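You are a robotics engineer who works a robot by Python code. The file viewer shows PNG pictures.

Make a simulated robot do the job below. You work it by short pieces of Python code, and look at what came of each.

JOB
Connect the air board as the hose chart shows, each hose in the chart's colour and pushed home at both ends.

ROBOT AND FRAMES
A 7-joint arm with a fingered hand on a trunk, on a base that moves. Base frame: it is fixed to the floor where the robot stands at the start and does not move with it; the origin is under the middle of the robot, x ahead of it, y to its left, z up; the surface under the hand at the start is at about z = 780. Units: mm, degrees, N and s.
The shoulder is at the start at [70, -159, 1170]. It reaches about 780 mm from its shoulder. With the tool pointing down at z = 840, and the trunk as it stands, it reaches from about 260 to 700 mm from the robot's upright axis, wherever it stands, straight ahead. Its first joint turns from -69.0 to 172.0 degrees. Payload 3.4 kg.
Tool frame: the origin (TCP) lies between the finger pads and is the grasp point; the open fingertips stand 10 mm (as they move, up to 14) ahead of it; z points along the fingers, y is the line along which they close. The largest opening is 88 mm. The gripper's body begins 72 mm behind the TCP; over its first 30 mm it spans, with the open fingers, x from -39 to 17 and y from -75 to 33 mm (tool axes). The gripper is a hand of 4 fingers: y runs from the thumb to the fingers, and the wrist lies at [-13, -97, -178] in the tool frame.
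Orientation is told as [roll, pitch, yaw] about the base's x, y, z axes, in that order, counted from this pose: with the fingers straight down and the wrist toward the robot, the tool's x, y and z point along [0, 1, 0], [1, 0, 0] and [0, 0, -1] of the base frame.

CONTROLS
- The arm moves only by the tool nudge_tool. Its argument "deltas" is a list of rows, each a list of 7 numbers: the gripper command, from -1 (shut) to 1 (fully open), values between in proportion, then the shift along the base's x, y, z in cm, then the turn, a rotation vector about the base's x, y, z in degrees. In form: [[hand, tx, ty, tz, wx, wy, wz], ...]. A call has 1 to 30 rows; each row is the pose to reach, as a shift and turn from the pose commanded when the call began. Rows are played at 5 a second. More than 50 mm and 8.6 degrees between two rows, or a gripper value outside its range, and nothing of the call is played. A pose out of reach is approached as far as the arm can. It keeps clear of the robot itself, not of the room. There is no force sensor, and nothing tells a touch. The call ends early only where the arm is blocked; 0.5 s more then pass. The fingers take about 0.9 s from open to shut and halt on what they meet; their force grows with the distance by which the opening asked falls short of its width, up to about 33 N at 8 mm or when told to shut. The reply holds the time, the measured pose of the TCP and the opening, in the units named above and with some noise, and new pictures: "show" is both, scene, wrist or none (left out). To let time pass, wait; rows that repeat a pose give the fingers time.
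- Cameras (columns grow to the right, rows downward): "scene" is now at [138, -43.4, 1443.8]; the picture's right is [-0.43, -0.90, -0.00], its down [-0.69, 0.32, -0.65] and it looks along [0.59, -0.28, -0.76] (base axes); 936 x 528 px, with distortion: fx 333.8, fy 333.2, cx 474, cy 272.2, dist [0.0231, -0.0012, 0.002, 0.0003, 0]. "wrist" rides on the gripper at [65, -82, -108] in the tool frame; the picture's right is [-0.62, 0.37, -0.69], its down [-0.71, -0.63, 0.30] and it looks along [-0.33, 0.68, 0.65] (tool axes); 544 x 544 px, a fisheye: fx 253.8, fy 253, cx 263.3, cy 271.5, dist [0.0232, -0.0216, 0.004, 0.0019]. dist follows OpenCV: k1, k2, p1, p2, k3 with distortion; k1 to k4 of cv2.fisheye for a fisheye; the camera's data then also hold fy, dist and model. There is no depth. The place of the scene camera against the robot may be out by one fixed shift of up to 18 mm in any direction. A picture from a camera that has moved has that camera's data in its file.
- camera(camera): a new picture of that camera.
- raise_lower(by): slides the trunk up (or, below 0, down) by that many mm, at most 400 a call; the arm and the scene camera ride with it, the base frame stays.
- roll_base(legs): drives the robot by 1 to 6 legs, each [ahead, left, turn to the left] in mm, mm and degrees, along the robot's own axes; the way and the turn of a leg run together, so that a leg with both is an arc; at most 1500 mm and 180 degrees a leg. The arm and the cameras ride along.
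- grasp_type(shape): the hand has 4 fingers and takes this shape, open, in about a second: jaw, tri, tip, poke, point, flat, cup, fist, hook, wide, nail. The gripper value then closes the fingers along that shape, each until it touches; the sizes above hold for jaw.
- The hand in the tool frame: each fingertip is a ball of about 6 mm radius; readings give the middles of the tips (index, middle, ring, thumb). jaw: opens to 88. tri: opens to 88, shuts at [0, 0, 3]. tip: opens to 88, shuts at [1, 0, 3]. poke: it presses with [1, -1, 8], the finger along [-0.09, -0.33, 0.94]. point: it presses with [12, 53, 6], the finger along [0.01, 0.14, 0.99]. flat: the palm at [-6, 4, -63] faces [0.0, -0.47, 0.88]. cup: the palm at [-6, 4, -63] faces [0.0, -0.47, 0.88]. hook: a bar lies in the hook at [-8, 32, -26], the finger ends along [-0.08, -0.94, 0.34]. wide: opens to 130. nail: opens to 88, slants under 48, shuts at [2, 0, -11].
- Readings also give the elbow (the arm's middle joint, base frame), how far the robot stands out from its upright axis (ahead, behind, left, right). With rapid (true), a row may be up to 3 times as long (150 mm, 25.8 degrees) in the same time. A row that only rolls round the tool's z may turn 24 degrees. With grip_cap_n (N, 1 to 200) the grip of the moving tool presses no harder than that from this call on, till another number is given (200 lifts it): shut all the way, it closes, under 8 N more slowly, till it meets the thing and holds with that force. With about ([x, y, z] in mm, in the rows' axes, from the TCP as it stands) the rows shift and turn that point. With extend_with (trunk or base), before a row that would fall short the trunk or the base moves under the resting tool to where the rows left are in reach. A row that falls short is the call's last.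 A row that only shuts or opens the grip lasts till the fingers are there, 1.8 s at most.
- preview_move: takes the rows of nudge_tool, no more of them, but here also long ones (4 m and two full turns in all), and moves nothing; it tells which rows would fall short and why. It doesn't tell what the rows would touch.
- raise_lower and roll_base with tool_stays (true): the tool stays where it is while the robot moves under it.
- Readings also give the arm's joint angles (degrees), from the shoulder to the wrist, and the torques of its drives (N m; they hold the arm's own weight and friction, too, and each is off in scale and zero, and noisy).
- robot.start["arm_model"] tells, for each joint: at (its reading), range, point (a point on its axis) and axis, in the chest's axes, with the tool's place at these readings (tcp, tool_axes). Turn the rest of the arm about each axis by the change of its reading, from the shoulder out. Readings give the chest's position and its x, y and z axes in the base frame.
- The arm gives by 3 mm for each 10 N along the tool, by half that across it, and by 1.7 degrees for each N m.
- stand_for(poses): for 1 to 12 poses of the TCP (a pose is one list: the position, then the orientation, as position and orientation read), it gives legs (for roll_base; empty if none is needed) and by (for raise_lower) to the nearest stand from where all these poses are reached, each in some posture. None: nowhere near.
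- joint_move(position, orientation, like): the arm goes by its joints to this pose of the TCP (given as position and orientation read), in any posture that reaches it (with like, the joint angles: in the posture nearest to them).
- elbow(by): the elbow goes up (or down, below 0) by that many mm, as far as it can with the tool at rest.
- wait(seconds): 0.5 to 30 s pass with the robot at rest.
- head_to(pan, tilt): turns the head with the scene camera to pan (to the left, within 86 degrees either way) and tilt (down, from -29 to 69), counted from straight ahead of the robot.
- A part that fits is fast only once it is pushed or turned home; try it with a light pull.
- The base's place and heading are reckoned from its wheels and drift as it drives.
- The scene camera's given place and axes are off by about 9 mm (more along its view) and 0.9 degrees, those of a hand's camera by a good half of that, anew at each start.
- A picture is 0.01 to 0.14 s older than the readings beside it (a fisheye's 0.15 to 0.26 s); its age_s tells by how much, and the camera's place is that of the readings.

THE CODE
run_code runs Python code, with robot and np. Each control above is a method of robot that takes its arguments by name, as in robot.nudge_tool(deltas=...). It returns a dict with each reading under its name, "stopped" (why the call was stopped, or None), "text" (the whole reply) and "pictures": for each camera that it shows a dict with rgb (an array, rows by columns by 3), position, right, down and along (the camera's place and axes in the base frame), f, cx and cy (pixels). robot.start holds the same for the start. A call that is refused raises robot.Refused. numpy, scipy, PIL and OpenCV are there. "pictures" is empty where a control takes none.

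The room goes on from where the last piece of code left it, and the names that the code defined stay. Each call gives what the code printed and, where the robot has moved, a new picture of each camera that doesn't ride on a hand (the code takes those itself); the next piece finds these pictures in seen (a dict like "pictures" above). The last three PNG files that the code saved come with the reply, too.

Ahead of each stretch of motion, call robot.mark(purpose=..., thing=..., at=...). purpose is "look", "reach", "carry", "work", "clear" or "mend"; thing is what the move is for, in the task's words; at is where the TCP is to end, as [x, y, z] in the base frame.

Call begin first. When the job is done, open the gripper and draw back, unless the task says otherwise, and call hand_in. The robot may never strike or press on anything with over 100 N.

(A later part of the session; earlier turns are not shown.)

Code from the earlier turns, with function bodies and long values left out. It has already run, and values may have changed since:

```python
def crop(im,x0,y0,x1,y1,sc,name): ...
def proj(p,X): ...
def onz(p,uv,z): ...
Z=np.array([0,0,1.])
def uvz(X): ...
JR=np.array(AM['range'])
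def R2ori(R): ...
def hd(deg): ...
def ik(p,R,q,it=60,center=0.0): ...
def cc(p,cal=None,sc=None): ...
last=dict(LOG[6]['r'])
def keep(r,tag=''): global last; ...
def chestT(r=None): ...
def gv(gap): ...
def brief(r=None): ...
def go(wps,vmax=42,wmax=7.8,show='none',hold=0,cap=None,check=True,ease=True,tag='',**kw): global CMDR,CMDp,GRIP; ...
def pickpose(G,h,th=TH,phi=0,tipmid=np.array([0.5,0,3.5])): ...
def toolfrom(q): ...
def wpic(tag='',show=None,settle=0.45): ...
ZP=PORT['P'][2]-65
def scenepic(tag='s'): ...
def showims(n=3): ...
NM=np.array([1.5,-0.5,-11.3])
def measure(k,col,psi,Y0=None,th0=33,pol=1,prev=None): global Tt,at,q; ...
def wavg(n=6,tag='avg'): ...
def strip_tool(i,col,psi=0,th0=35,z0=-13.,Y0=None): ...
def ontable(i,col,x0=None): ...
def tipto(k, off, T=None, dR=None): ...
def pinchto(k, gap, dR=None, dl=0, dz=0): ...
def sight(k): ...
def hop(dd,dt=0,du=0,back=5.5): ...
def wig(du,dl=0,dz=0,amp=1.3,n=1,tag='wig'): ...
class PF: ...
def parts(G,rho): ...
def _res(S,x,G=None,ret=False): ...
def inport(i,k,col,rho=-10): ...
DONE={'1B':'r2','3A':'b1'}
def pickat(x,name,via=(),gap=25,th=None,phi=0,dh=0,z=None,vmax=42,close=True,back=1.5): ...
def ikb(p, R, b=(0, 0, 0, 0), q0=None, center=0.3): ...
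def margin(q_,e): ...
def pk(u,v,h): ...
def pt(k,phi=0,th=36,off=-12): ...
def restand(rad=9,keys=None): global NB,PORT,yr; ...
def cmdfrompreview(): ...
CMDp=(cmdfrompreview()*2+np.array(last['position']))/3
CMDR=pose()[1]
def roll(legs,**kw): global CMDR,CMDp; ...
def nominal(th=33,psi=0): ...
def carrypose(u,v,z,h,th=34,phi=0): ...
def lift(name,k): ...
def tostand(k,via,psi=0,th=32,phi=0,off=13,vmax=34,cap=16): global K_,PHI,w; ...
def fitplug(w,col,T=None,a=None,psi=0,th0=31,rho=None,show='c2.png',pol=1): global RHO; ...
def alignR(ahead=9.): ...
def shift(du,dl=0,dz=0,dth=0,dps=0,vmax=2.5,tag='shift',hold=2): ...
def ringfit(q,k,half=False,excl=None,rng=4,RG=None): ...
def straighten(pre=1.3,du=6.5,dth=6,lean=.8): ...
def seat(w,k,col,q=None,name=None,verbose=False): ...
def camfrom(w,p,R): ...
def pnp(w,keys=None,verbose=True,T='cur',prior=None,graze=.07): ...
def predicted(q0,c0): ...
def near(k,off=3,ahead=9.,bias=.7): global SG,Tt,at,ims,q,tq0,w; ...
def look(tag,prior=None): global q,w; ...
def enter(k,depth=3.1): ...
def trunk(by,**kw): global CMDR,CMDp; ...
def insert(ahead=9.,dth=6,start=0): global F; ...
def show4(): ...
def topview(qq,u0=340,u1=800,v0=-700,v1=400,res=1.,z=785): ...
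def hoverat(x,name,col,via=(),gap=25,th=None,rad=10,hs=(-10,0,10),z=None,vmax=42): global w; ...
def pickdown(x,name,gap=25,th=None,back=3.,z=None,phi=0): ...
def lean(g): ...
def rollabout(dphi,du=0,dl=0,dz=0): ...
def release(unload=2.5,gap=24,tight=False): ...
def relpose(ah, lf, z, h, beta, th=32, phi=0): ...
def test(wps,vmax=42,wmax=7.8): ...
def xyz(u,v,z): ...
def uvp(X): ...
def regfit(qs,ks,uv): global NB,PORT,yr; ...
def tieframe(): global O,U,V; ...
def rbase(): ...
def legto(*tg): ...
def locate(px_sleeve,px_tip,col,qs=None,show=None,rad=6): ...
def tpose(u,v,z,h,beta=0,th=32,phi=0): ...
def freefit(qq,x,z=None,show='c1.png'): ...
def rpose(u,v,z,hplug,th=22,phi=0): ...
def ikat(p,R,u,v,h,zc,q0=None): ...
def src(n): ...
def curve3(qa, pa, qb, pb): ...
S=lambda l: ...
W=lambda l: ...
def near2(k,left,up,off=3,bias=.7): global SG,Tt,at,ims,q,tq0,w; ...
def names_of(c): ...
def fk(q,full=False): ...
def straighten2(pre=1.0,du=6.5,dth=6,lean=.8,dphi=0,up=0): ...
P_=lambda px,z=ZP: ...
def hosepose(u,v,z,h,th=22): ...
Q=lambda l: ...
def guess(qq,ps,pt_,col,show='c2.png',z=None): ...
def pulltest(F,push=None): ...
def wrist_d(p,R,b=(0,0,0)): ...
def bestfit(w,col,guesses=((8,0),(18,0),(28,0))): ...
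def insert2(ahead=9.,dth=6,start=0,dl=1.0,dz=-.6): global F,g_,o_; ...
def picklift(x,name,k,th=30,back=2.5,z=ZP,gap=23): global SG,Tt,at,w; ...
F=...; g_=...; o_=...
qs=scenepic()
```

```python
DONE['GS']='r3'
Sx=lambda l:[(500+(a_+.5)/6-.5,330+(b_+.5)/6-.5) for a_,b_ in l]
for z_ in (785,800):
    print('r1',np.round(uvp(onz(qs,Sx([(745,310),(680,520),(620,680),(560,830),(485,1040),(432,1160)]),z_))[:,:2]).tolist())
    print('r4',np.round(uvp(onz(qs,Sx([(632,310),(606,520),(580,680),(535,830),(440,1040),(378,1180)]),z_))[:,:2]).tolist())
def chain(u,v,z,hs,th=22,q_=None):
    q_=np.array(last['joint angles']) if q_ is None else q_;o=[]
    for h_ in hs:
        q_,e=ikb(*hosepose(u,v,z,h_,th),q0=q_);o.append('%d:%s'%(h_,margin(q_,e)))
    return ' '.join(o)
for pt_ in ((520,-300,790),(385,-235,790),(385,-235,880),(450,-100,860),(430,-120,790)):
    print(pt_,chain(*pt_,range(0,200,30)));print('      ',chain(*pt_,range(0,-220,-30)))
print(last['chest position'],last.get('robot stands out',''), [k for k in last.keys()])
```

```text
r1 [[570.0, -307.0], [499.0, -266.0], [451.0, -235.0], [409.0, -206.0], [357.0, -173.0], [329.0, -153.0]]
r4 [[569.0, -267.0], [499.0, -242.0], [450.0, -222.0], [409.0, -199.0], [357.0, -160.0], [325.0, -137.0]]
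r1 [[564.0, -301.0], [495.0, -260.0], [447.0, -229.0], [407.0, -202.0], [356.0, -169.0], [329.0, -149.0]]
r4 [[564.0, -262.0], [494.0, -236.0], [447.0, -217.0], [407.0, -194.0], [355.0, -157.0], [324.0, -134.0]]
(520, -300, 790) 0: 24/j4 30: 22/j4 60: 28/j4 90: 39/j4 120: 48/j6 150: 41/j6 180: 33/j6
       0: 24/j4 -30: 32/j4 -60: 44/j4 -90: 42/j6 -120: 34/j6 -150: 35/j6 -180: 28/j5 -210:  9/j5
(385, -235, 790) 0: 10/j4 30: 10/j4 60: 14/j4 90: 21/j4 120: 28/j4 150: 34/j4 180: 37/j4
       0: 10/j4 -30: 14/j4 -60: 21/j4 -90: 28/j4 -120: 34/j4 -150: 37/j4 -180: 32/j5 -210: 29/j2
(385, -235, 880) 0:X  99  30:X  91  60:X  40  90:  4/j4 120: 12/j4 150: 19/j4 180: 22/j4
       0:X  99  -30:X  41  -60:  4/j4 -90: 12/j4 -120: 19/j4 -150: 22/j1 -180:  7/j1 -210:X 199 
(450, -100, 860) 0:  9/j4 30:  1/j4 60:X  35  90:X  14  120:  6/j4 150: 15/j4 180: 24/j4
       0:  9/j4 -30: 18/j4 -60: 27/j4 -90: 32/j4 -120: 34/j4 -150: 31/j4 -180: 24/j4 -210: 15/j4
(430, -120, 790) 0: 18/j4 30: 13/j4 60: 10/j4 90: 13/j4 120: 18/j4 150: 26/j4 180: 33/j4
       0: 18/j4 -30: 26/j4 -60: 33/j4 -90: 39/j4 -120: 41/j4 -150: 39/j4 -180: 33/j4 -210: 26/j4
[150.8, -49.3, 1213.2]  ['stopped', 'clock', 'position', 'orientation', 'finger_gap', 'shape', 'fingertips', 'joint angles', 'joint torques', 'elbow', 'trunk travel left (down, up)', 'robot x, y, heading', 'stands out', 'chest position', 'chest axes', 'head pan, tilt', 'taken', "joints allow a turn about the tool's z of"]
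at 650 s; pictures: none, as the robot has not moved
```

```python
out=[(CMDp-16*CMDR[:,2],CMDR),(CMDp-42*CMDR[:,2]+8*Z,CMDR)]
via=[tpose(665,-130,1010,15,phi=5),tpose(610,-235,950,65,th=28),hosepose(535,-280,870,122),hosepose(508,-270,822,148)]
slide=[hosepose(505,-268,790,150),hosepose(445,-238,788,152),hosepose(388,-212,787,152)]
lay=[hosepose(392,-212,830,150),hosepose(400,-200,872,148,28),hosepose(445,-128,870,136,28),hosepose(495,-62,850,120,24),hosepose(470,-105,815,118),hosepose(452,-138,788,117)]
pick=[hosepose(450,-130,815,110),pickpose(xyz(425,-65,820),60,29,0,tipmid=NM),pickpose(xyz(428,-55,787),60,29,0,tipmid=NM)]
print(test(out+via));print(test(out+via+slide));print(test(out+via+slide+lay));print(test(out+via+slide+lay+pick))
q_=np.array(last['joint angles'])
for c in via+slide+lay+pick:
    q_,e=ikb(*c,q0=q_);print(margin(q_,e),q_)
```

```text
(22, 'every row is in reach')
(27, 'every row is in reach')
(30, 'every row is in reach')
(30, 'every row is in reach')
 15/j4 [128.9  48.6  32.2 129.1  55.1  79.3   1.4]
 13/j4 [132.   17.  -34.6 131.3 -41.2  54.1  57.8]
 39/j4 [110.7  30.3 -40.2 105.4 -90.5  70.2  39.6]
 43/j6 [  98.4   29.1  -33.5   94.  -102.9   71.5   30. ]
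 45/j6 [  91.7   30.   -29.1   88.4 -102.1   70.5   29.3]
 42/j4 [ 93.1  29.7 -27.7 102.  -98.9  65.8  15.7]
 32/j4 [ 92.   32.  -25.2 112.4 -94.1  62.1   2.5]
 24/j4 [101.4  30.2 -32.3 120.2 -95.8  63.7   3.3]
 20/j4 [ 108.3   25.2  -37.1  124.2 -101.6   67.4   14. ]
 14/j4 [112.8  22.4 -25.2 129.7 -84.6  60.3  18.8]
 13/j4 [111.3  24.7  -6.7 131.  -52.5  51.4   8.6]
 16/j4 [102.7  31.4  -9.6 127.8 -55.5  56.6   3. ]
 22/j4 [ 95.9  38.  -10.2 122.4 -61.3  58.    2.4]
 14/j4 [101.6  41.3 -11.3 130.5 -54.7  59.1  -2. ]
  6/j4 [ 27.6  61.4  70.7 137.6 -33.   88.9 -25.1]
 14/j4 [ 21.5  57.   76.7 129.7 -33.8  85.6 -25. ]
at 650 s; pictures: scene
```

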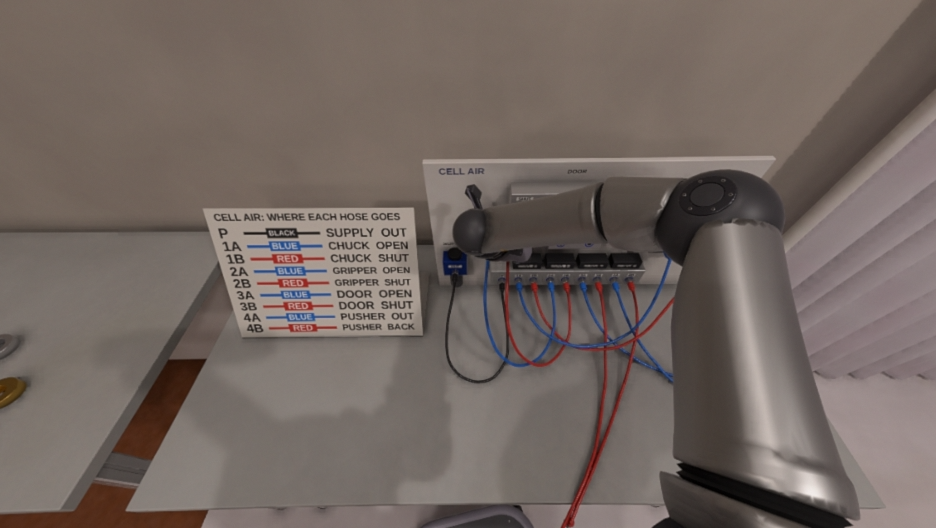

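```python
Rc,tc=chestT()
q_=np.array(last['joint angles'])
for c in via+slide:
    q_,e=ikb(*c,q0=q_);ps_=fk(q_,True)[2];print('elbow',uvp(Rc@ps_[3]+tc),'wrist',uvp(Rc@ps_[5]+tc))
out=release(unload=2.2)
robot.mark(purpose='mend',thing='fetch the end of the red hose from 4B back onto the table',at=list(slide[-1][0]))
via[-1]=via[-1]+(gv(13),)
go(out+via,vmax=40,hold=3);brief()
w=wpic('over r1',settle=0);crop(w['rgb'],0,0,544,544,2,'c1.png');qs=scenepic()
```

```text
elbow [ 468.7 -305.  1317.4] wrist [ 546.6  -76.6 1150. ]
elbow [ 490.3 -195.6 1371. ] wrist [ 486.3 -277.7 1089. ]
elbow [ 515.9 -251.3 1274.3] wrist [ 493.3 -395.  1019.1]
elbow [ 526.6 -241.9 1223.8] wrist [ 520.9 -391.7  971.1]
elbow [ 525.2 -244.4 1194.7] wrist [ 522.2 -389.2  939.1]
elbow [ 526.4 -242.3 1200.1] wrist [ 466.4 -358.5  937.1]
elbow [ 522.4 -251.7 1194.9] wrist [ 409.4 -332.5  936.1]
t 657.0 stopped None uvz [ 500.8 -272.1  810.4] ori [22.1, -0.1, 42.7] gap 13.5 q [115.1, 55.4, -18.1, 93.8, -139.5, 47.5, 46.9]
at 657 s; pictures: scene, c1.png
```

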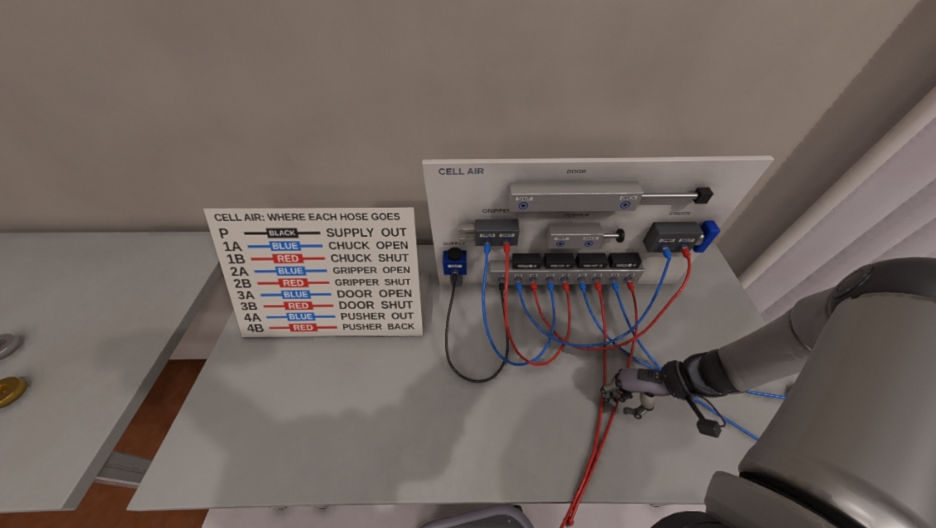

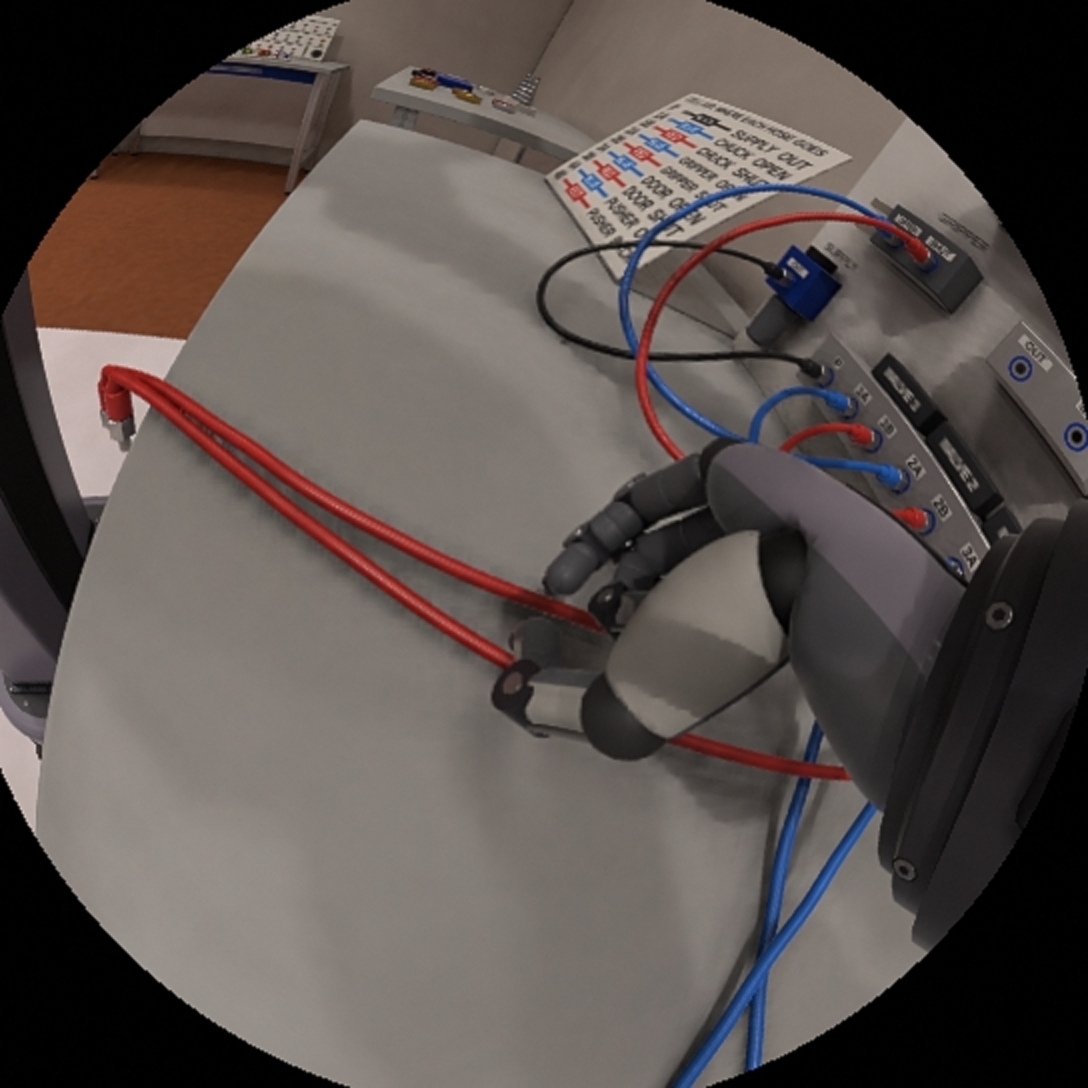

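```python
qq=camfrom(w,.5*(CMDp+toolfrom(cc(w))[0]),toolfrom(cc(w))[1])
def curve3(qa,pa,qb,pb,z0=770,z1=900):
    pb=np.array(pb,float);t=np.linspace(0,len(pb)-1,300);pl=np.c_[np.interp(t,range(len(pb)),pb[:,0]),np.interp(t,range(len(pb)),pb[:,1])]
    out=[]
    for p in pa:
        zs=np.arange(z0,z1,.5);Xs=np.array([onz(qa,[p],z)[0] for z in zs]);uv=proj(qb,Xs)
        D=np.linalg.norm(uv[:,None]-pl[None],axis=2).min(1);i=D.argmin();out.append(np.r_[uvp(Xs[i]),D[i]])
    return np.array(out)
H2=lambda l:[((a_+.5)/2-.5,(b_+.5)/2-.5) for a_,b_ in l]
r1s=Sx([(820,20),(790,160),(745,310),(680,520),(620,680),(560,830),(485,1040),(432,1160)]);r4s=Sx([(632,20),(632,310),(606,520),(580,680),(535,830),(440,1040),(378,1180)])
print('r1');print(curve3(qq,H2([(700,745),(500,657),(400,592),(300,520),(220,455),(160,402),(115,378)]),qs,r1s))
print('r4');print(curve3(qq,H2([(590,620),(500,588),(400,543),(300,485),(220,427),(160,385),(112,371)]),qs,r4s))
crop(w['rgb'],30,160,190,280,7,'c2.png')
```

```text
r1
[[ 573.3 -308.1  797.5    0.1]
 [ 504.8 -270.5  788.5    0.2]
 [ 471.7 -249.4  788.5    0.3]
 [ 436.1 -225.8  788.5    0.1]
 [ 401.7 -202.1  789.     0.3]
 [ 370.1 -181.7  792.     0.1]
 [ 338.5 -161.4  784.     0.2]]
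r4
[[ 540.4 -256.3  793.     0.3]
 [ 507.1 -244.8  790.5    0.1]
 [ 471.4 -230.7  790.     0.2]
 [ 434.1 -213.2  792.     0.2]
 [ 399.  -191.8  793.     0. ]
 [ 364.  -167.   788.     0.1]
 [ 326.1 -142.5  772.     0.2]]
at 657 s; pictures: c2.png
```

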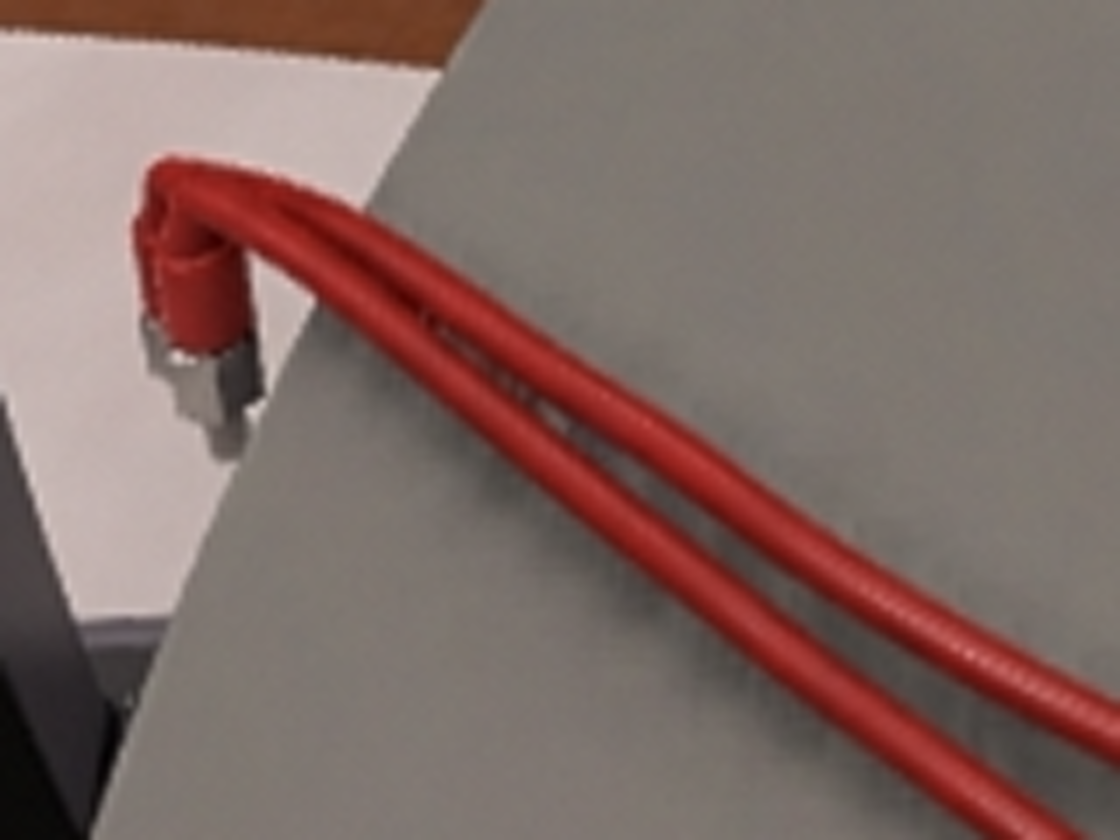

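```python
slide=[hosepose(497,-268,798,148),hosepose(490,-264,788.5,148),hosepose(436,-236,788,149),hosepose(381,-209,787.6,148)]
go(slide,vmax=16,hold=1);print('lag',uvz(np.array(last['position'])-CMDp))
w=wpic('r1 wedge',settle=.1);crop(w['rgb'],100,160,400,460,3,'c1.png')
```

```text
lag [ 1.4 -1.  -0.3]
at 660 s; pictures: scene, c1.png
```

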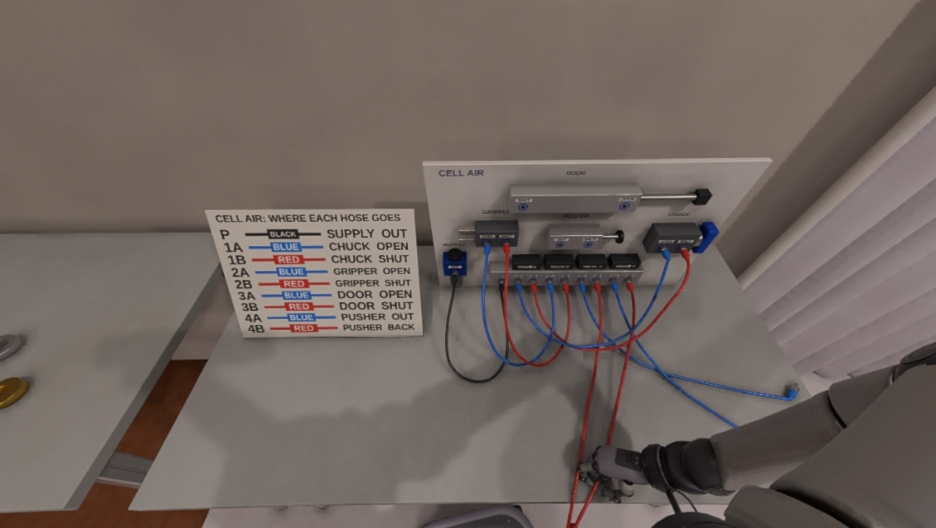

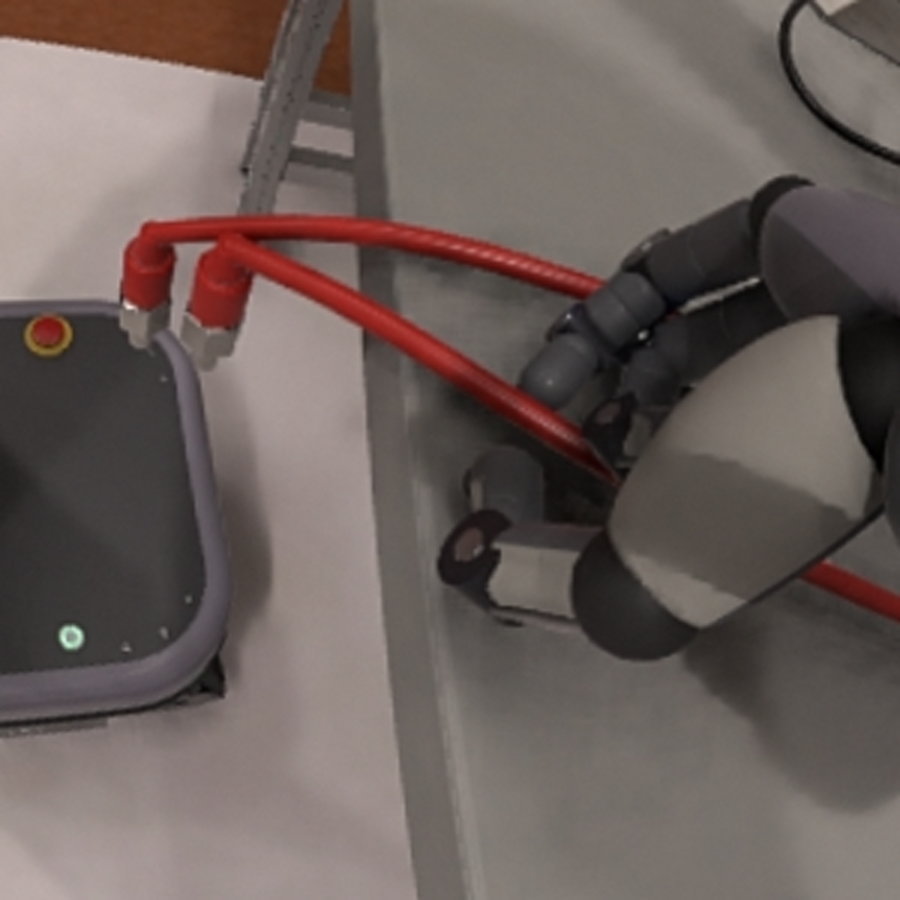

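```python
go([(CMDp,CMDR,-1)],hold=1,cap=5);print(last['finger_gap'],last['fingertips'][0],last['fingertips'][3])
go([hosepose(382,-212,806,148)],vmax=9,ease=False)
go([hosepose(388,-212,845,148,28),hosepose(402,-200,876,146,32)],vmax=22,hold=1);print(last['finger_gap'])
w=wpic('r1 up',settle=.15);crop(w['rgb'],60,140,400,480,3,'c1.png')
```

```text
0.1 [3.2, 5.5, -8.7] [2.1, -8.6, -11.5]
0.1
at 665 s; pictures: scene, c1.png
```

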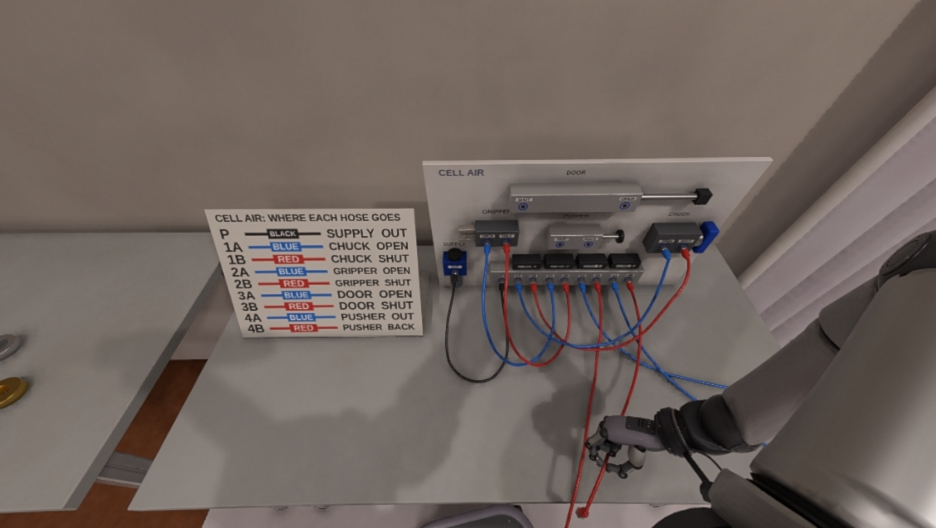

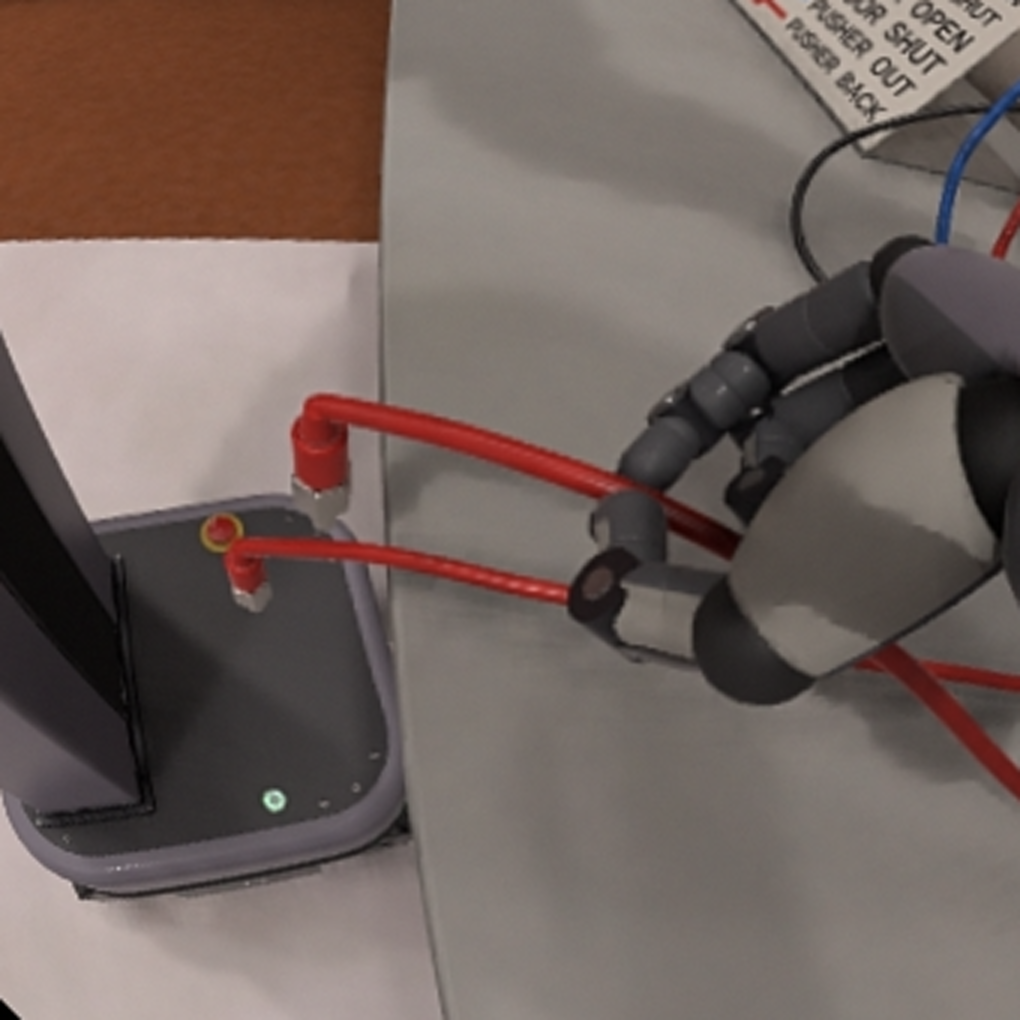

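```python
qs=scenepic();qq=camfrom(w,.5*(CMDp+toolfrom(cc(w))[0]),toolfrom(cc(w))[1])
hg=curve3(qq,[(165,275)],qs,[(582,512),(582.01,513)],780,920)[0];print('hinge',hg,'pinch',uvp(CMDp+CMDR@NM))
lay=[hosepose(445,-128,876,136,32),hosepose(492,-66,866,121,30),hosepose(484,-82,848,120,28),hosepose(467,-112,818,118,24),hosepose(452,-138,788.5,117,22)]
print(test(lay,26))
```

```text
hinge [ 339.4 -158.1  849.5    0.5] pinch [ 402. -200.  876.]
(13, 'every row is in reach')
at 665 s; pictures: scene
```

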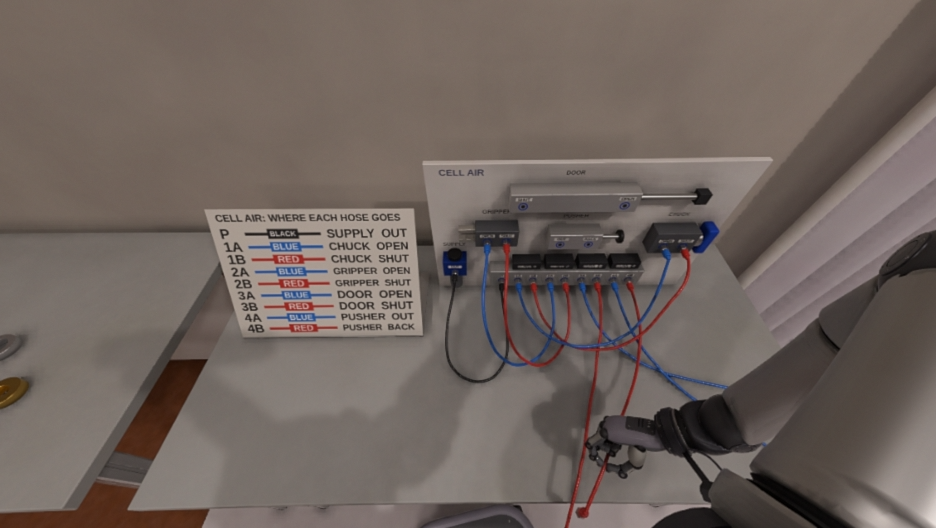

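```python
lay=[hosepose(432,-148,884,138,35),hosepose(480,-86,876,124,32),hosepose(473,-98,850,122,28),hosepose(458,-125,818,120,24),hosepose(444,-150,788.5,119,22)]
print(test(lay,24))
robot.mark(purpose='mend',thing='lay the plug of the red hose from 4B on the table',at=list(lay[-1][0]))
go(lay,vmax=22,hold=1)
go([(CMDp,CMDR,gv(22))],hold=1)
w=wpic('r1 laid',settle=.15);crop(w['rgb'],60,140,400,480,3,'c1.png')
```

```text
(14, 'every row is in reach')
at 670 s; pictures: scene, c1.png
```

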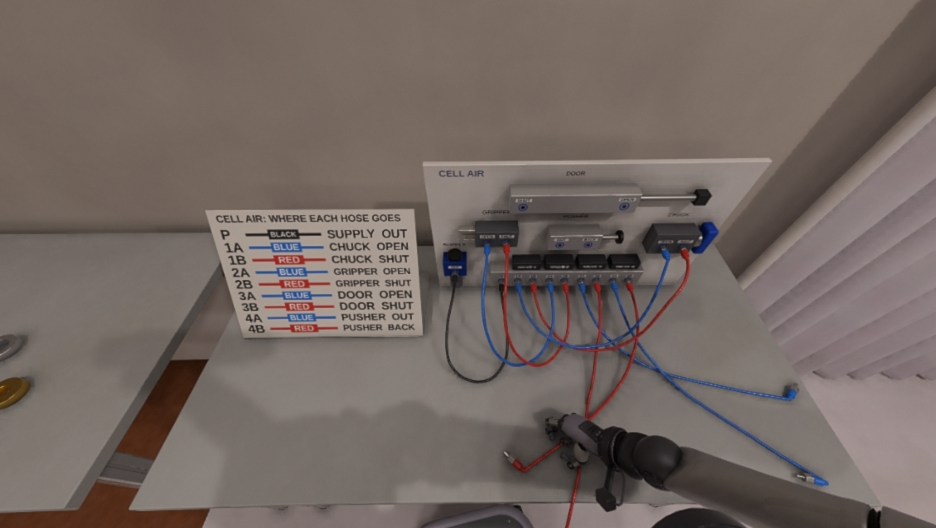

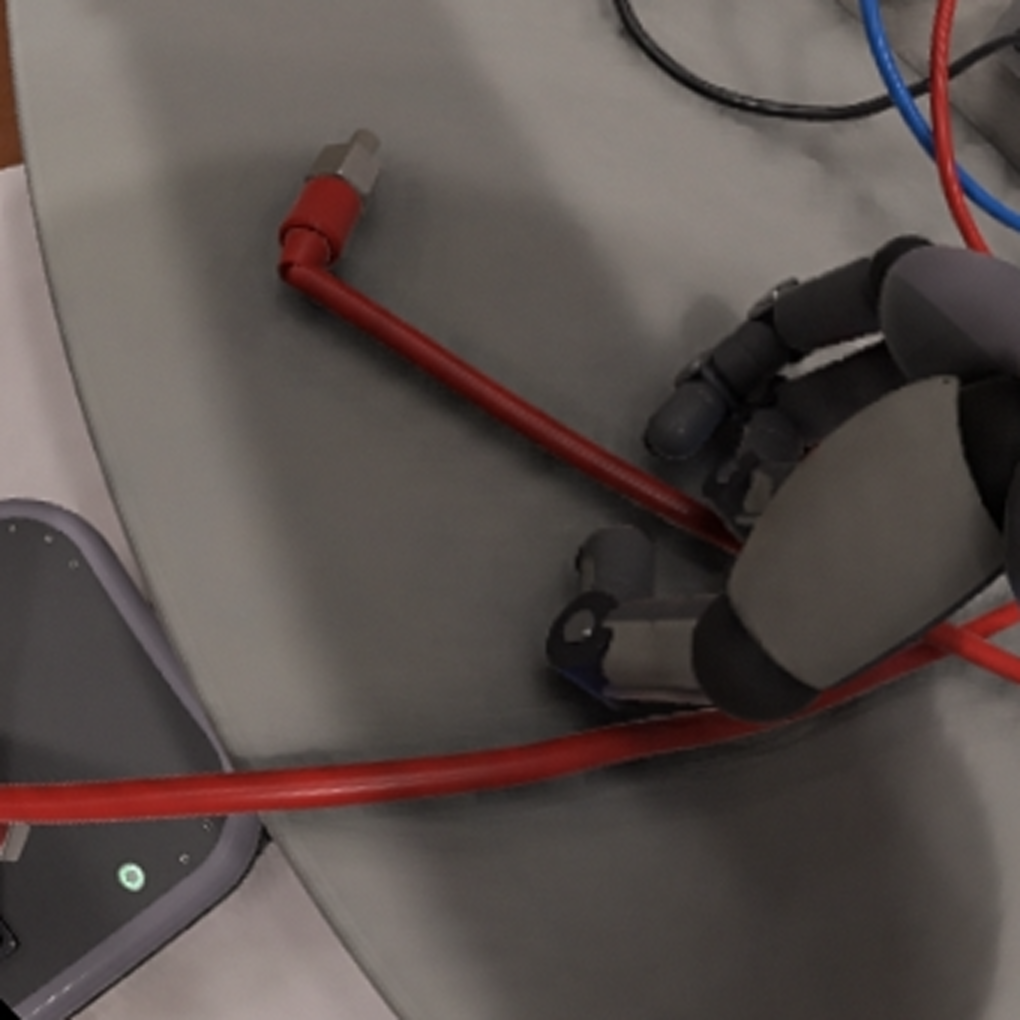

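```python
brief();print('elbow',uvp(np.array(last['elbow'])))
qq=camfrom(w,.5*(CMDp+toolfrom(cc(w))[0]),toolfrom(cc(w))[1])
x=guess(qq,(60+322/3,140+215/3),(60+368/3,140+136/3),'red');T_,a_=freefit(qq,x,show='c3.png')
pg,Rg=pickpose(xyz(x[0],x[1],ZP-1)-2.5*hd(x[2]),x[2],29,0,tipmid=NM)
wps=[(CMDp+22*Z,CMDR),(pg+34*Z-8*hd(x[2]),Rg),(pg,Rg)]
print(test(wps))
car=[(pg+16*Z,Rg),tpose(480,-100,845,35,8),tpose(570,-160,905,20,15),tpose(650,-215,965,8,12),tpose(705,-230,978,2,3)]
print(test(wps+car+[pt('PB',0,29,13),pt('PB',0,36,-14)]))
```

```text
t 670.0 stopped None uvz [ 439.4 -151.6  775.6] ori [22.1, -0.1, 14.0] gap 22.0 q [124.2, 107.5, -4.3, 120.5, -129.7, -6.7, 21.3]
elbow [ 260.6 -413.4 1146. ]
plug [414.3 -68.6  49.9] 0.27
fit [ -0.    0.1   0.9   0.1  -0.1 -18.1] cost 2.0 tip [435.7 -43.8 786.4] sleeve [415.8 -66.2 786.5] heading 48.4 pitch -0.2
(11, 'would fall short: row 5, 6, 7, 8, 9, 10, 11 (row 5: joint 2, 5 at its end (1 is at the shoulder); short by 4.0 mm and 2.0 degrees; another posture of the arm reaches the ')
(22, 'would fall short: row 5, 6, 7, 8, 9, 10, 11, 12, 13, 14, 15, 16, 17, 18, 19, 20, 21, 22 (row 5: joint 2, 5 at its end (1 is at the shoulder); short by 5.0 mm and 3.0 degr')
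at 671 s; pictures: scene, c2.png, c3.png
```

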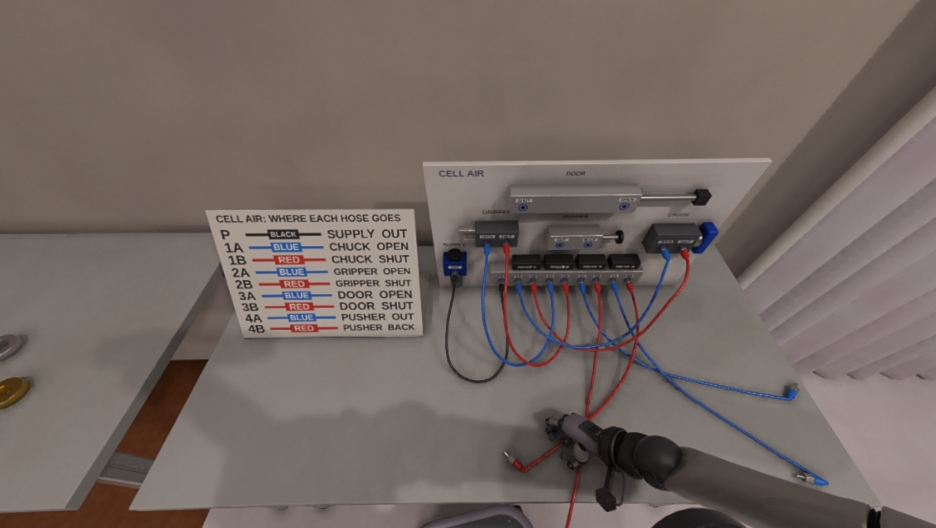

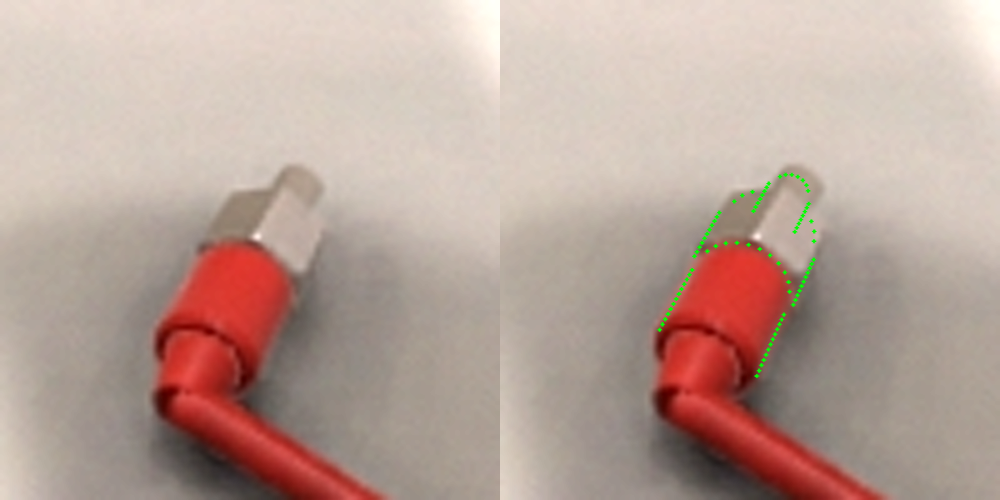

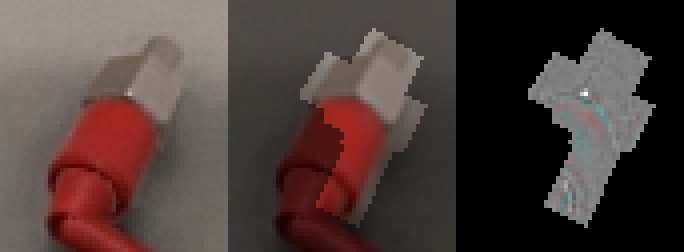

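```python
print(JR.tolist())
Rc,tc=chestT()
def selfmotion(p,R,q_,sign,n=40,stepd=4):
    out=[];q_=q_.copy();prev=None
    for i in range(n):
        p_,R_,ps_,axs=fk(q_,True);J=np.vstack([np.cross(axs,p_-ps_).T/300,axs.T]);nv=np.linalg.svd(J)[2][-1]
        if prev is None: nv=nv*sign*np.sign(nv[1])
        elif nv@prev<0: nv=-nv
        prev=nv;q_=q_+stepd*nv*2;q_,e=ik(Rc.T@(p-tc),Rc.T@R,q_,20,0.0)
        out.append((q_.copy(),uvp(Rc@fk(q_,True)[2][3]+tc),e))
    return out
qn=np.array(last['joint angles'])
p1=CMDp+25*Z;q1,e=ikb(p1,CMDR,q0=qn,center=0)
for q_,el,e in selfmotion(p1,CMDR,q1,-1,36)[::2]: print(q_,el,'%.1f'%e)
```

```text
[[-66.0, 170.0], [-23.0, 147.0], [-147.0, 147.0], [2.0, 144.0], [-164.0, 164.0], [-115.0, 115.0], [-172.0, 172.0]]
[ 108.6  105.3   12.   125.6 -135.1   -7.1   29.5] [ 261.1 -421.3 1169.6] 0.0
[ 107.   103.6   12.7  125.6 -145.7   -6.    41.2] [ 268.3 -421.9 1173.7] 0.0
[ 105.7  102.3   13.4  125.6 -156.5   -5.3   52.8] [ 273.8 -422.1 1176.8] 0.0
[ 104.4  101.2   14.1  125.6 -164.    -5.    64.3] [ 278.4 -422.2 1179.3] 14.1
[ 104.8  101.5   13.9  125.6 -164.    -5.1   60.7] [ 277.1 -422.2 1178.5] 0.1
[ 104.8  101.5   13.9  125.6 -164.    -5.1   60.7] [ 277.1 -422.2 1178.5] 0.1
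[ 104.8  101.5   13.9  125.6 -164.    -5.1   60.7] [ 277.1 -422.2 1178.5] 0.1
[ 104.8  101.5   13.9  125.6 -164.    -5.1   60.7] [ 277.1 -422.2 1178.5] 0.1
[ 104.8  101.5   13.9  125.6 -164.    -5.1   60.7] [ 277.1 -422.2 1178.5] 0.1
[ 104.8  101.5   13.9  125.6 -164.    -5.1   60.7] [ 277.1 -422.2 1178.5] 0.1
[ 104.8  101.5   13.9  125.6 -164.    -5.1   60.7] [ 277.1 -422.2 1178.5] 0.1
[ 104.8  101.5   13.9  125.6 -164.    -5.1   60.7] [ 277.1 -422.2 1178.5] 0.1
[ 104.8  101.5   13.9  125.6 -164.    -5.1   60.7] [ 277.1 -422.2 1178.5] 0.1
[ 104.8  101.5   13.9  125.6 -164.    -5.1   60.7] [ 277.1 -422.2 1178.5] 0.1
[ 104.8  101.5   13.9  125.6 -164.    -5.1   60.7] [ 277.1 -422.2 1178.5] 0.1
[ 104.8  101.5   13.9  125.6 -164.    -5.1   60.7] [ 277.1 -422.2 1178.5] 0.1
[ 104.8  101.5   13.9  125.6 -164.    -5.1   60.7] [ 277.1 -422.2 1178.5] 0.1
[ 104.8  101.5   13.9  125.6 -164.    -5.1   60.7] [ 277.1 -422.2 1178.5] 0.1
at 671 s; pictures: none, as the robot has not moved
```

```python
for h_,th_,ph_ in ((119,22,0),(130,22,0),(119,22,12),(119,22,-12),(119,34,0),(119,10,0),(108,22,0)):
    c=pickpose(xyz(440,-135,815),h_,th_,ph_,tipmid=NM);q1,e=ikb(*c,q0=qn,center=0);print(h_,th_,ph_,q1,'%.1f'%e,uvp(Rc@fk(q1,True)[2][3]+tc))
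hov=(pg+36*Z-8*hd(x[2]),Rg)
qh,e=ikb(*hov,q0=np.array([70,30,40,130,-10,75,-10.]),center=0);print('hover',qh,e)
for q_,el,e in (selfmotion(*hov,qh,1,16)[::2]+selfmotion(*hov,qh,-1,16)[::2]): print(q_,el,'%.1f'%e)
```

```text
119 22 0 [ 115.6  111.     7.1  127.6 -132.6  -12.8   23.2] 0.0 [ 240.5 -416.5 1150.5]
130 22 0 [ 105.5   92.1   12.3  124.6 -125.4   -1.6   21.3] 0.0 [ 320.8 -417.5 1189.9]
119 22 12 [ 124.7  106.2    2.8  128.7 -127.3  -27.3   28.8] 0.0 [ 269.6 -417.2 1150.8]
119 22 -12 [ 113.4  113.5    4.2  124.  -136.2    3.6   18.3] 0.0 [ 225.7 -414.4 1148.2]
119 34 0 [ 105.3   87.5    6.6  120.1 -122.6   13.    34. ] 0.0 [ 339.1 -413.3 1194.5]
119 10 0 [ 120.1  127.7    6.8  133.6 -150.1  -29.8   20. ] 0.0 [ 177.5 -389.8 1109. ]
108 22 0 [ 117.5  128.3    8.6  130.4 -140.5  -21.8   25.5] 0.0 [ 171.2 -389.9 1114.3]
hover [ 55.5  42.4  37.6 137.1 -15.6 109.4   4.2] 2.9783988024642285e-06
[ 51.9  45.5  41.5 137.1 -18.6 108.2   0.2] [ 447.1 -295.9 1072. ] 0.0
[ 43.8  50.8  50.2 137.1 -23.9 105.6  -6.9] [ 420.4 -318.4 1065.4] 0.0
[ 34.7  54.7  59.8 137.1 -28.3 102.7 -12.9] [ 393.9 -335.2 1060.2] 0.0
[ 24.9  57.3  70.  137.1 -31.9  99.7 -18.1] [ 368.4 -347.4 1056.1] 0.0
[ 14.7  58.7  80.5 137.1 -35.   96.8 -22.6] [ 343.9 -356.1 1052.8] 0.0
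[  4.4  59.1  91.2 137.1 -37.7  93.7 -26.8] [ 319.5 -362.1 1050.2] 0.0
[ -6.   58.4 101.9 137.1 -40.1  90.4 -30.8] [ 294.4 -365.8 1048.1] 0.0
[-16.2  56.7 112.5 137.1 -42.5  86.8 -35. ] [ 267.5 -366.9 1046.4] 0.0
[ 58.8  39.   34.1 137.1 -12.4 110.3   8.4] [ 472.4 -267.4 1079.8] 0.0
[ 64.3  31.5  27.9 137.1  -5.4 111.6  17.3] [ 493.9 -233.6 1088.7] 0.0
[ 68.6  23.3  22.8 137.1   2.  111.9  26.7] [ 510.  -195.3 1098.3] 0.0
[ 72.1  14.6  18.5 137.1   9.5 111.   36.3] [ 519.4 -153.8 1108.3] 0.0
[ 74.9   5.5  14.7 137.1  16.9 108.9  45.8] [ 521.5 -110.1 1118.4] 0.0
[ 77.1  -4.1  11.3 137.1  23.9 105.6  55.1] [ 515.3  -65.3 1128.4] 0.0
[ 78.8 -14.1   8.1 137.1  30.3 101.1  64.1] [ 500.4  -21.  1137.8] 0.0
[ 79.9 -23.    5.4 137.1  35.3  96.4  71.5] [ 480.4   15.4 1145.1] 0.1
at 671 s; pictures: none, as the robot has not moved
```

```python
name='red hose from 4B, plug for PUSHER BACK';COL='red'
robot.mark(purpose='reach',thing=name,at=list(pg))
wps=[(CMDp+14*Z,CMDR),pickpose(xyz(436,-112,820),120,37,-6,tipmid=NM)]
print(test(wps))
go(wps,vmax=20);brief();print('elbow',uvp(np.array(last['elbow'])))
qn=np.array(last['joint angles']);Rc,tc=chestT()
for q_,el,e in selfmotion(CMDp,CMDR,qn,-1,36)[::3]: print(q_,el,'%.1f'%e)
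```

```text
(4, 'every row is in reach')
t 672.1 stopped None uvz [ 431.8 -109.6  808.8] ori [37.2, -5.9, 14.5] gap 22.0 q [140.8, 97.0, -26.6, 119.7, -144.3, 13.2, 48.3]
elbow [ 305.2 -416.7 1168.8]
[ 144.2   95.6  -30.7  119.7 -139.8   14.2   44.3] [ 313.  -416.4 1169.6] 0.0
[ 159.3   94.   -46.9  119.7 -133.3   15.6   38.8] [ 321.5 -415.2 1173.2] 0.0
[ 170.    93.5  -58.1  119.7 -130.8   16.2   36.8] [ 325.2 -414.6 1174.7] 0.1
[ 170.    93.5  -58.1  119.7 -130.8   16.2   36.8] [ 325.2 -414.6 1174.7] 0.1
[ 170.    93.5  -58.1  119.7 -130.8   16.2   36.8] [ 325.2 -414.6 1174.7] 0.1
[ 170.    93.5  -58.1  119.7 -130.8   16.2   36.8] [ 325.2 -414.6 1174.7] 0.1
[ 170.    93.5  -58.1  119.7 -130.8   16.2   36.8] [ 325.2 -414.6 1174.7] 0.1
[ 170.    93.5  -58.1  119.7 -130.8   16.2   36.8] [ 325.2 -414.6 1174.7] 0.1
[ 170.    93.5  -58.1  119.7 -130.8   16.2   36.8] [ 325.2 -414.6 1174.7] 0.1
[ 170.    93.5  -58.1  119.7 -130.8   16.2   36.8] [ 325.2 -414.6 1174.7] 0.1
[ 170.    93.5  -58.1  119.7 -130.8   16.2   36.8] [ 325.2 -414.6 1174.7] 0.1
[ 170.    93.5  -58.1  119.7 -130.8   16.2   36.8] [ 325.2 -414.6 1174.7] 0.1
at 672 s; pictures: scene
```

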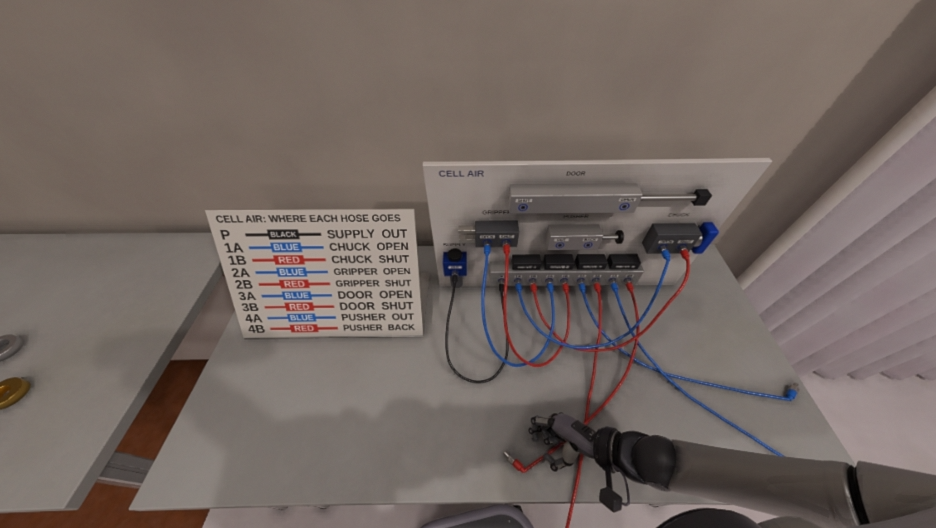

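```python
def simjoint(qa,qb):
    P=[];lo=[]
    for t_ in np.linspace(0,1,21):
        p_,R_,ps_,_=fk(qa+(qb-qa)*t_,True);pw=Rc@p_+tc;Rw=Rc@R_
        pts=[pw+Rw@np.array(c) for c in ([0,0,0],[0,25,-10],[0,-30,-10],[-25,0,-30],[65,-82,-108],[-13,-97,-178],[-39,33,-72])]
        P.append(uvp(pw));lo.append(min(c[2] for c in pts))
    return np.array(P),np.array(lo)
st=pickpose(xyz(440,-108,850),120,37,-6,tipmid=NM);qs0,e=ikb(*st,q0=qn,center=0);print(qs0,e)
for tg in ((450,-60,850,90),(440,-40,840,75),(460,-80,850,110),(415,-70,835,60)):
    c=pickpose(xyz(*tg[:3]),tg[3],29,0,tipmid=NM);qb,e=ikb(*c,q0=np.array([85,35,10,128,-40,65,0.]),center=0)
    for nm,qa in (('now',qn),('850',qs0)):
        P,lo=simjoint(qa,qb);print(tg,nm,qb,'%.1f'%e,'min z %.0f'%lo.min(),'box',P.min(0),P.max(0))
```

```text
[ 124.4   81.8  -14.2  125.7 -110.7   21.6   23.1] 5.4294743802345784e-05
(450, -60, 850, 90) now [ 94.1  41.6   6.6 140.5 -32.3  73.2  -4.6] 0.0 min z 810 box [ 434.9 -104.5  809.6] [485.5 -54.6 888. ]
(450, -60, 850, 90) 850 [ 94.1  41.6   6.6 140.5 -32.3  73.2  -4.6] 0.0 min z 839 box [ 438.5 -102.4  839.4] [473.3 -53.  872.4]
(440, -40, 840, 75) now [ 77.8  39.2  23.3 139.9 -19.5  89.9  -4.6] 0.0 min z 810 box [ 434.9 -104.5  809.6] [509.9 -35.9 899.5]
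(440, -40, 840, 75) 850 [ 77.8  39.2  23.3 139.9 -19.5  89.9  -4.6] 0.0 min z 829 box [ 438.5 -102.4  829.4] [492.8 -34.8 878.4]
(460, -80, 850, 110) now [106.8  40.3  -6.4 134.5 -53.3  54.2   1.9] 0.0 min z 810 box [ 434.9 -111.   809.6] [467.2 -75.9 864.1]
(460, -80, 850, 110) 850 [106.8  40.3  -6.4 134.5 -53.3  54.2   1.9] 0.0 min z 839 box [ 438.5 -102.4  839.4] [460.6 -75.9 856.4]
(415, -70, 835, 60) now [ 64.8  42.5  29.3 140.2 -19.1 103.3   0.4] 0.0 min z 810 box [ 417.5 -104.5  809.6] [504.3 -60.4 902.8]
(415, -70, 835, 60) 850 [ 64.8  42.5  29.3 140.2 -19.1 103.3   0.4] 0.0 min z 824 box [ 417.5 -102.4  824.4] [488.2 -52.4 879.6]
at 672 s; pictures: none, as the robot has not moved
```

```python
go([pickpose(xyz(440,-104,852),120,37,-6,tipmid=NM)],vmax=24);brief()
c=pickpose(xyz(436,-45,846),76,29,0,tipmid=NM);qb,e=ikb(*c,q0=np.array([75,42,28,138,-22,88,-6.]),center=0);print(qb,e)
P,lo=simjoint(np.array(last['joint angles']),qb);print(lo.min(),P.min(0),P.max(0))
r=keep(robot.joint_move(position=list(map(float,c[0])),orientation=list(map(float,R2ori(c[1]))),like=list(map(float,qb))));print(r['text'][:300]);brief()
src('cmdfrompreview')
```

```text
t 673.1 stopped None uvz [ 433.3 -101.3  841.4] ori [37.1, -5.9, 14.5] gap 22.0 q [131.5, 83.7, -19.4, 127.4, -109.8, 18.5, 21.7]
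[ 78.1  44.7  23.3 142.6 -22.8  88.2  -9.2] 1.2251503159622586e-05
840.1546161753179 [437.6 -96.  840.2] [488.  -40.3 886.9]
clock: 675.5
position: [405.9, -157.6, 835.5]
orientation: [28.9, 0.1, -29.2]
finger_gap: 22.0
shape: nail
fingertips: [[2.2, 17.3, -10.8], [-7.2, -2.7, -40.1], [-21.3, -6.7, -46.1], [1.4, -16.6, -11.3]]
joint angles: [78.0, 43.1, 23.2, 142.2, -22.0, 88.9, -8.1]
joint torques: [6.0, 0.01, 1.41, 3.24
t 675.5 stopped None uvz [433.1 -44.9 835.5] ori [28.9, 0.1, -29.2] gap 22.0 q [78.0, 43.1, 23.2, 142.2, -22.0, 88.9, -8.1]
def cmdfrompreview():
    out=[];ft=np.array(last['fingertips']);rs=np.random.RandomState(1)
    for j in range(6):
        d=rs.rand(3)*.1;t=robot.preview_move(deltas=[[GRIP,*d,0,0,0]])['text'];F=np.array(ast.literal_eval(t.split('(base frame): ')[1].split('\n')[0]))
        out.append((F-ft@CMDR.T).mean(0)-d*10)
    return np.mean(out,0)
at 676 s; pictures: scene
```

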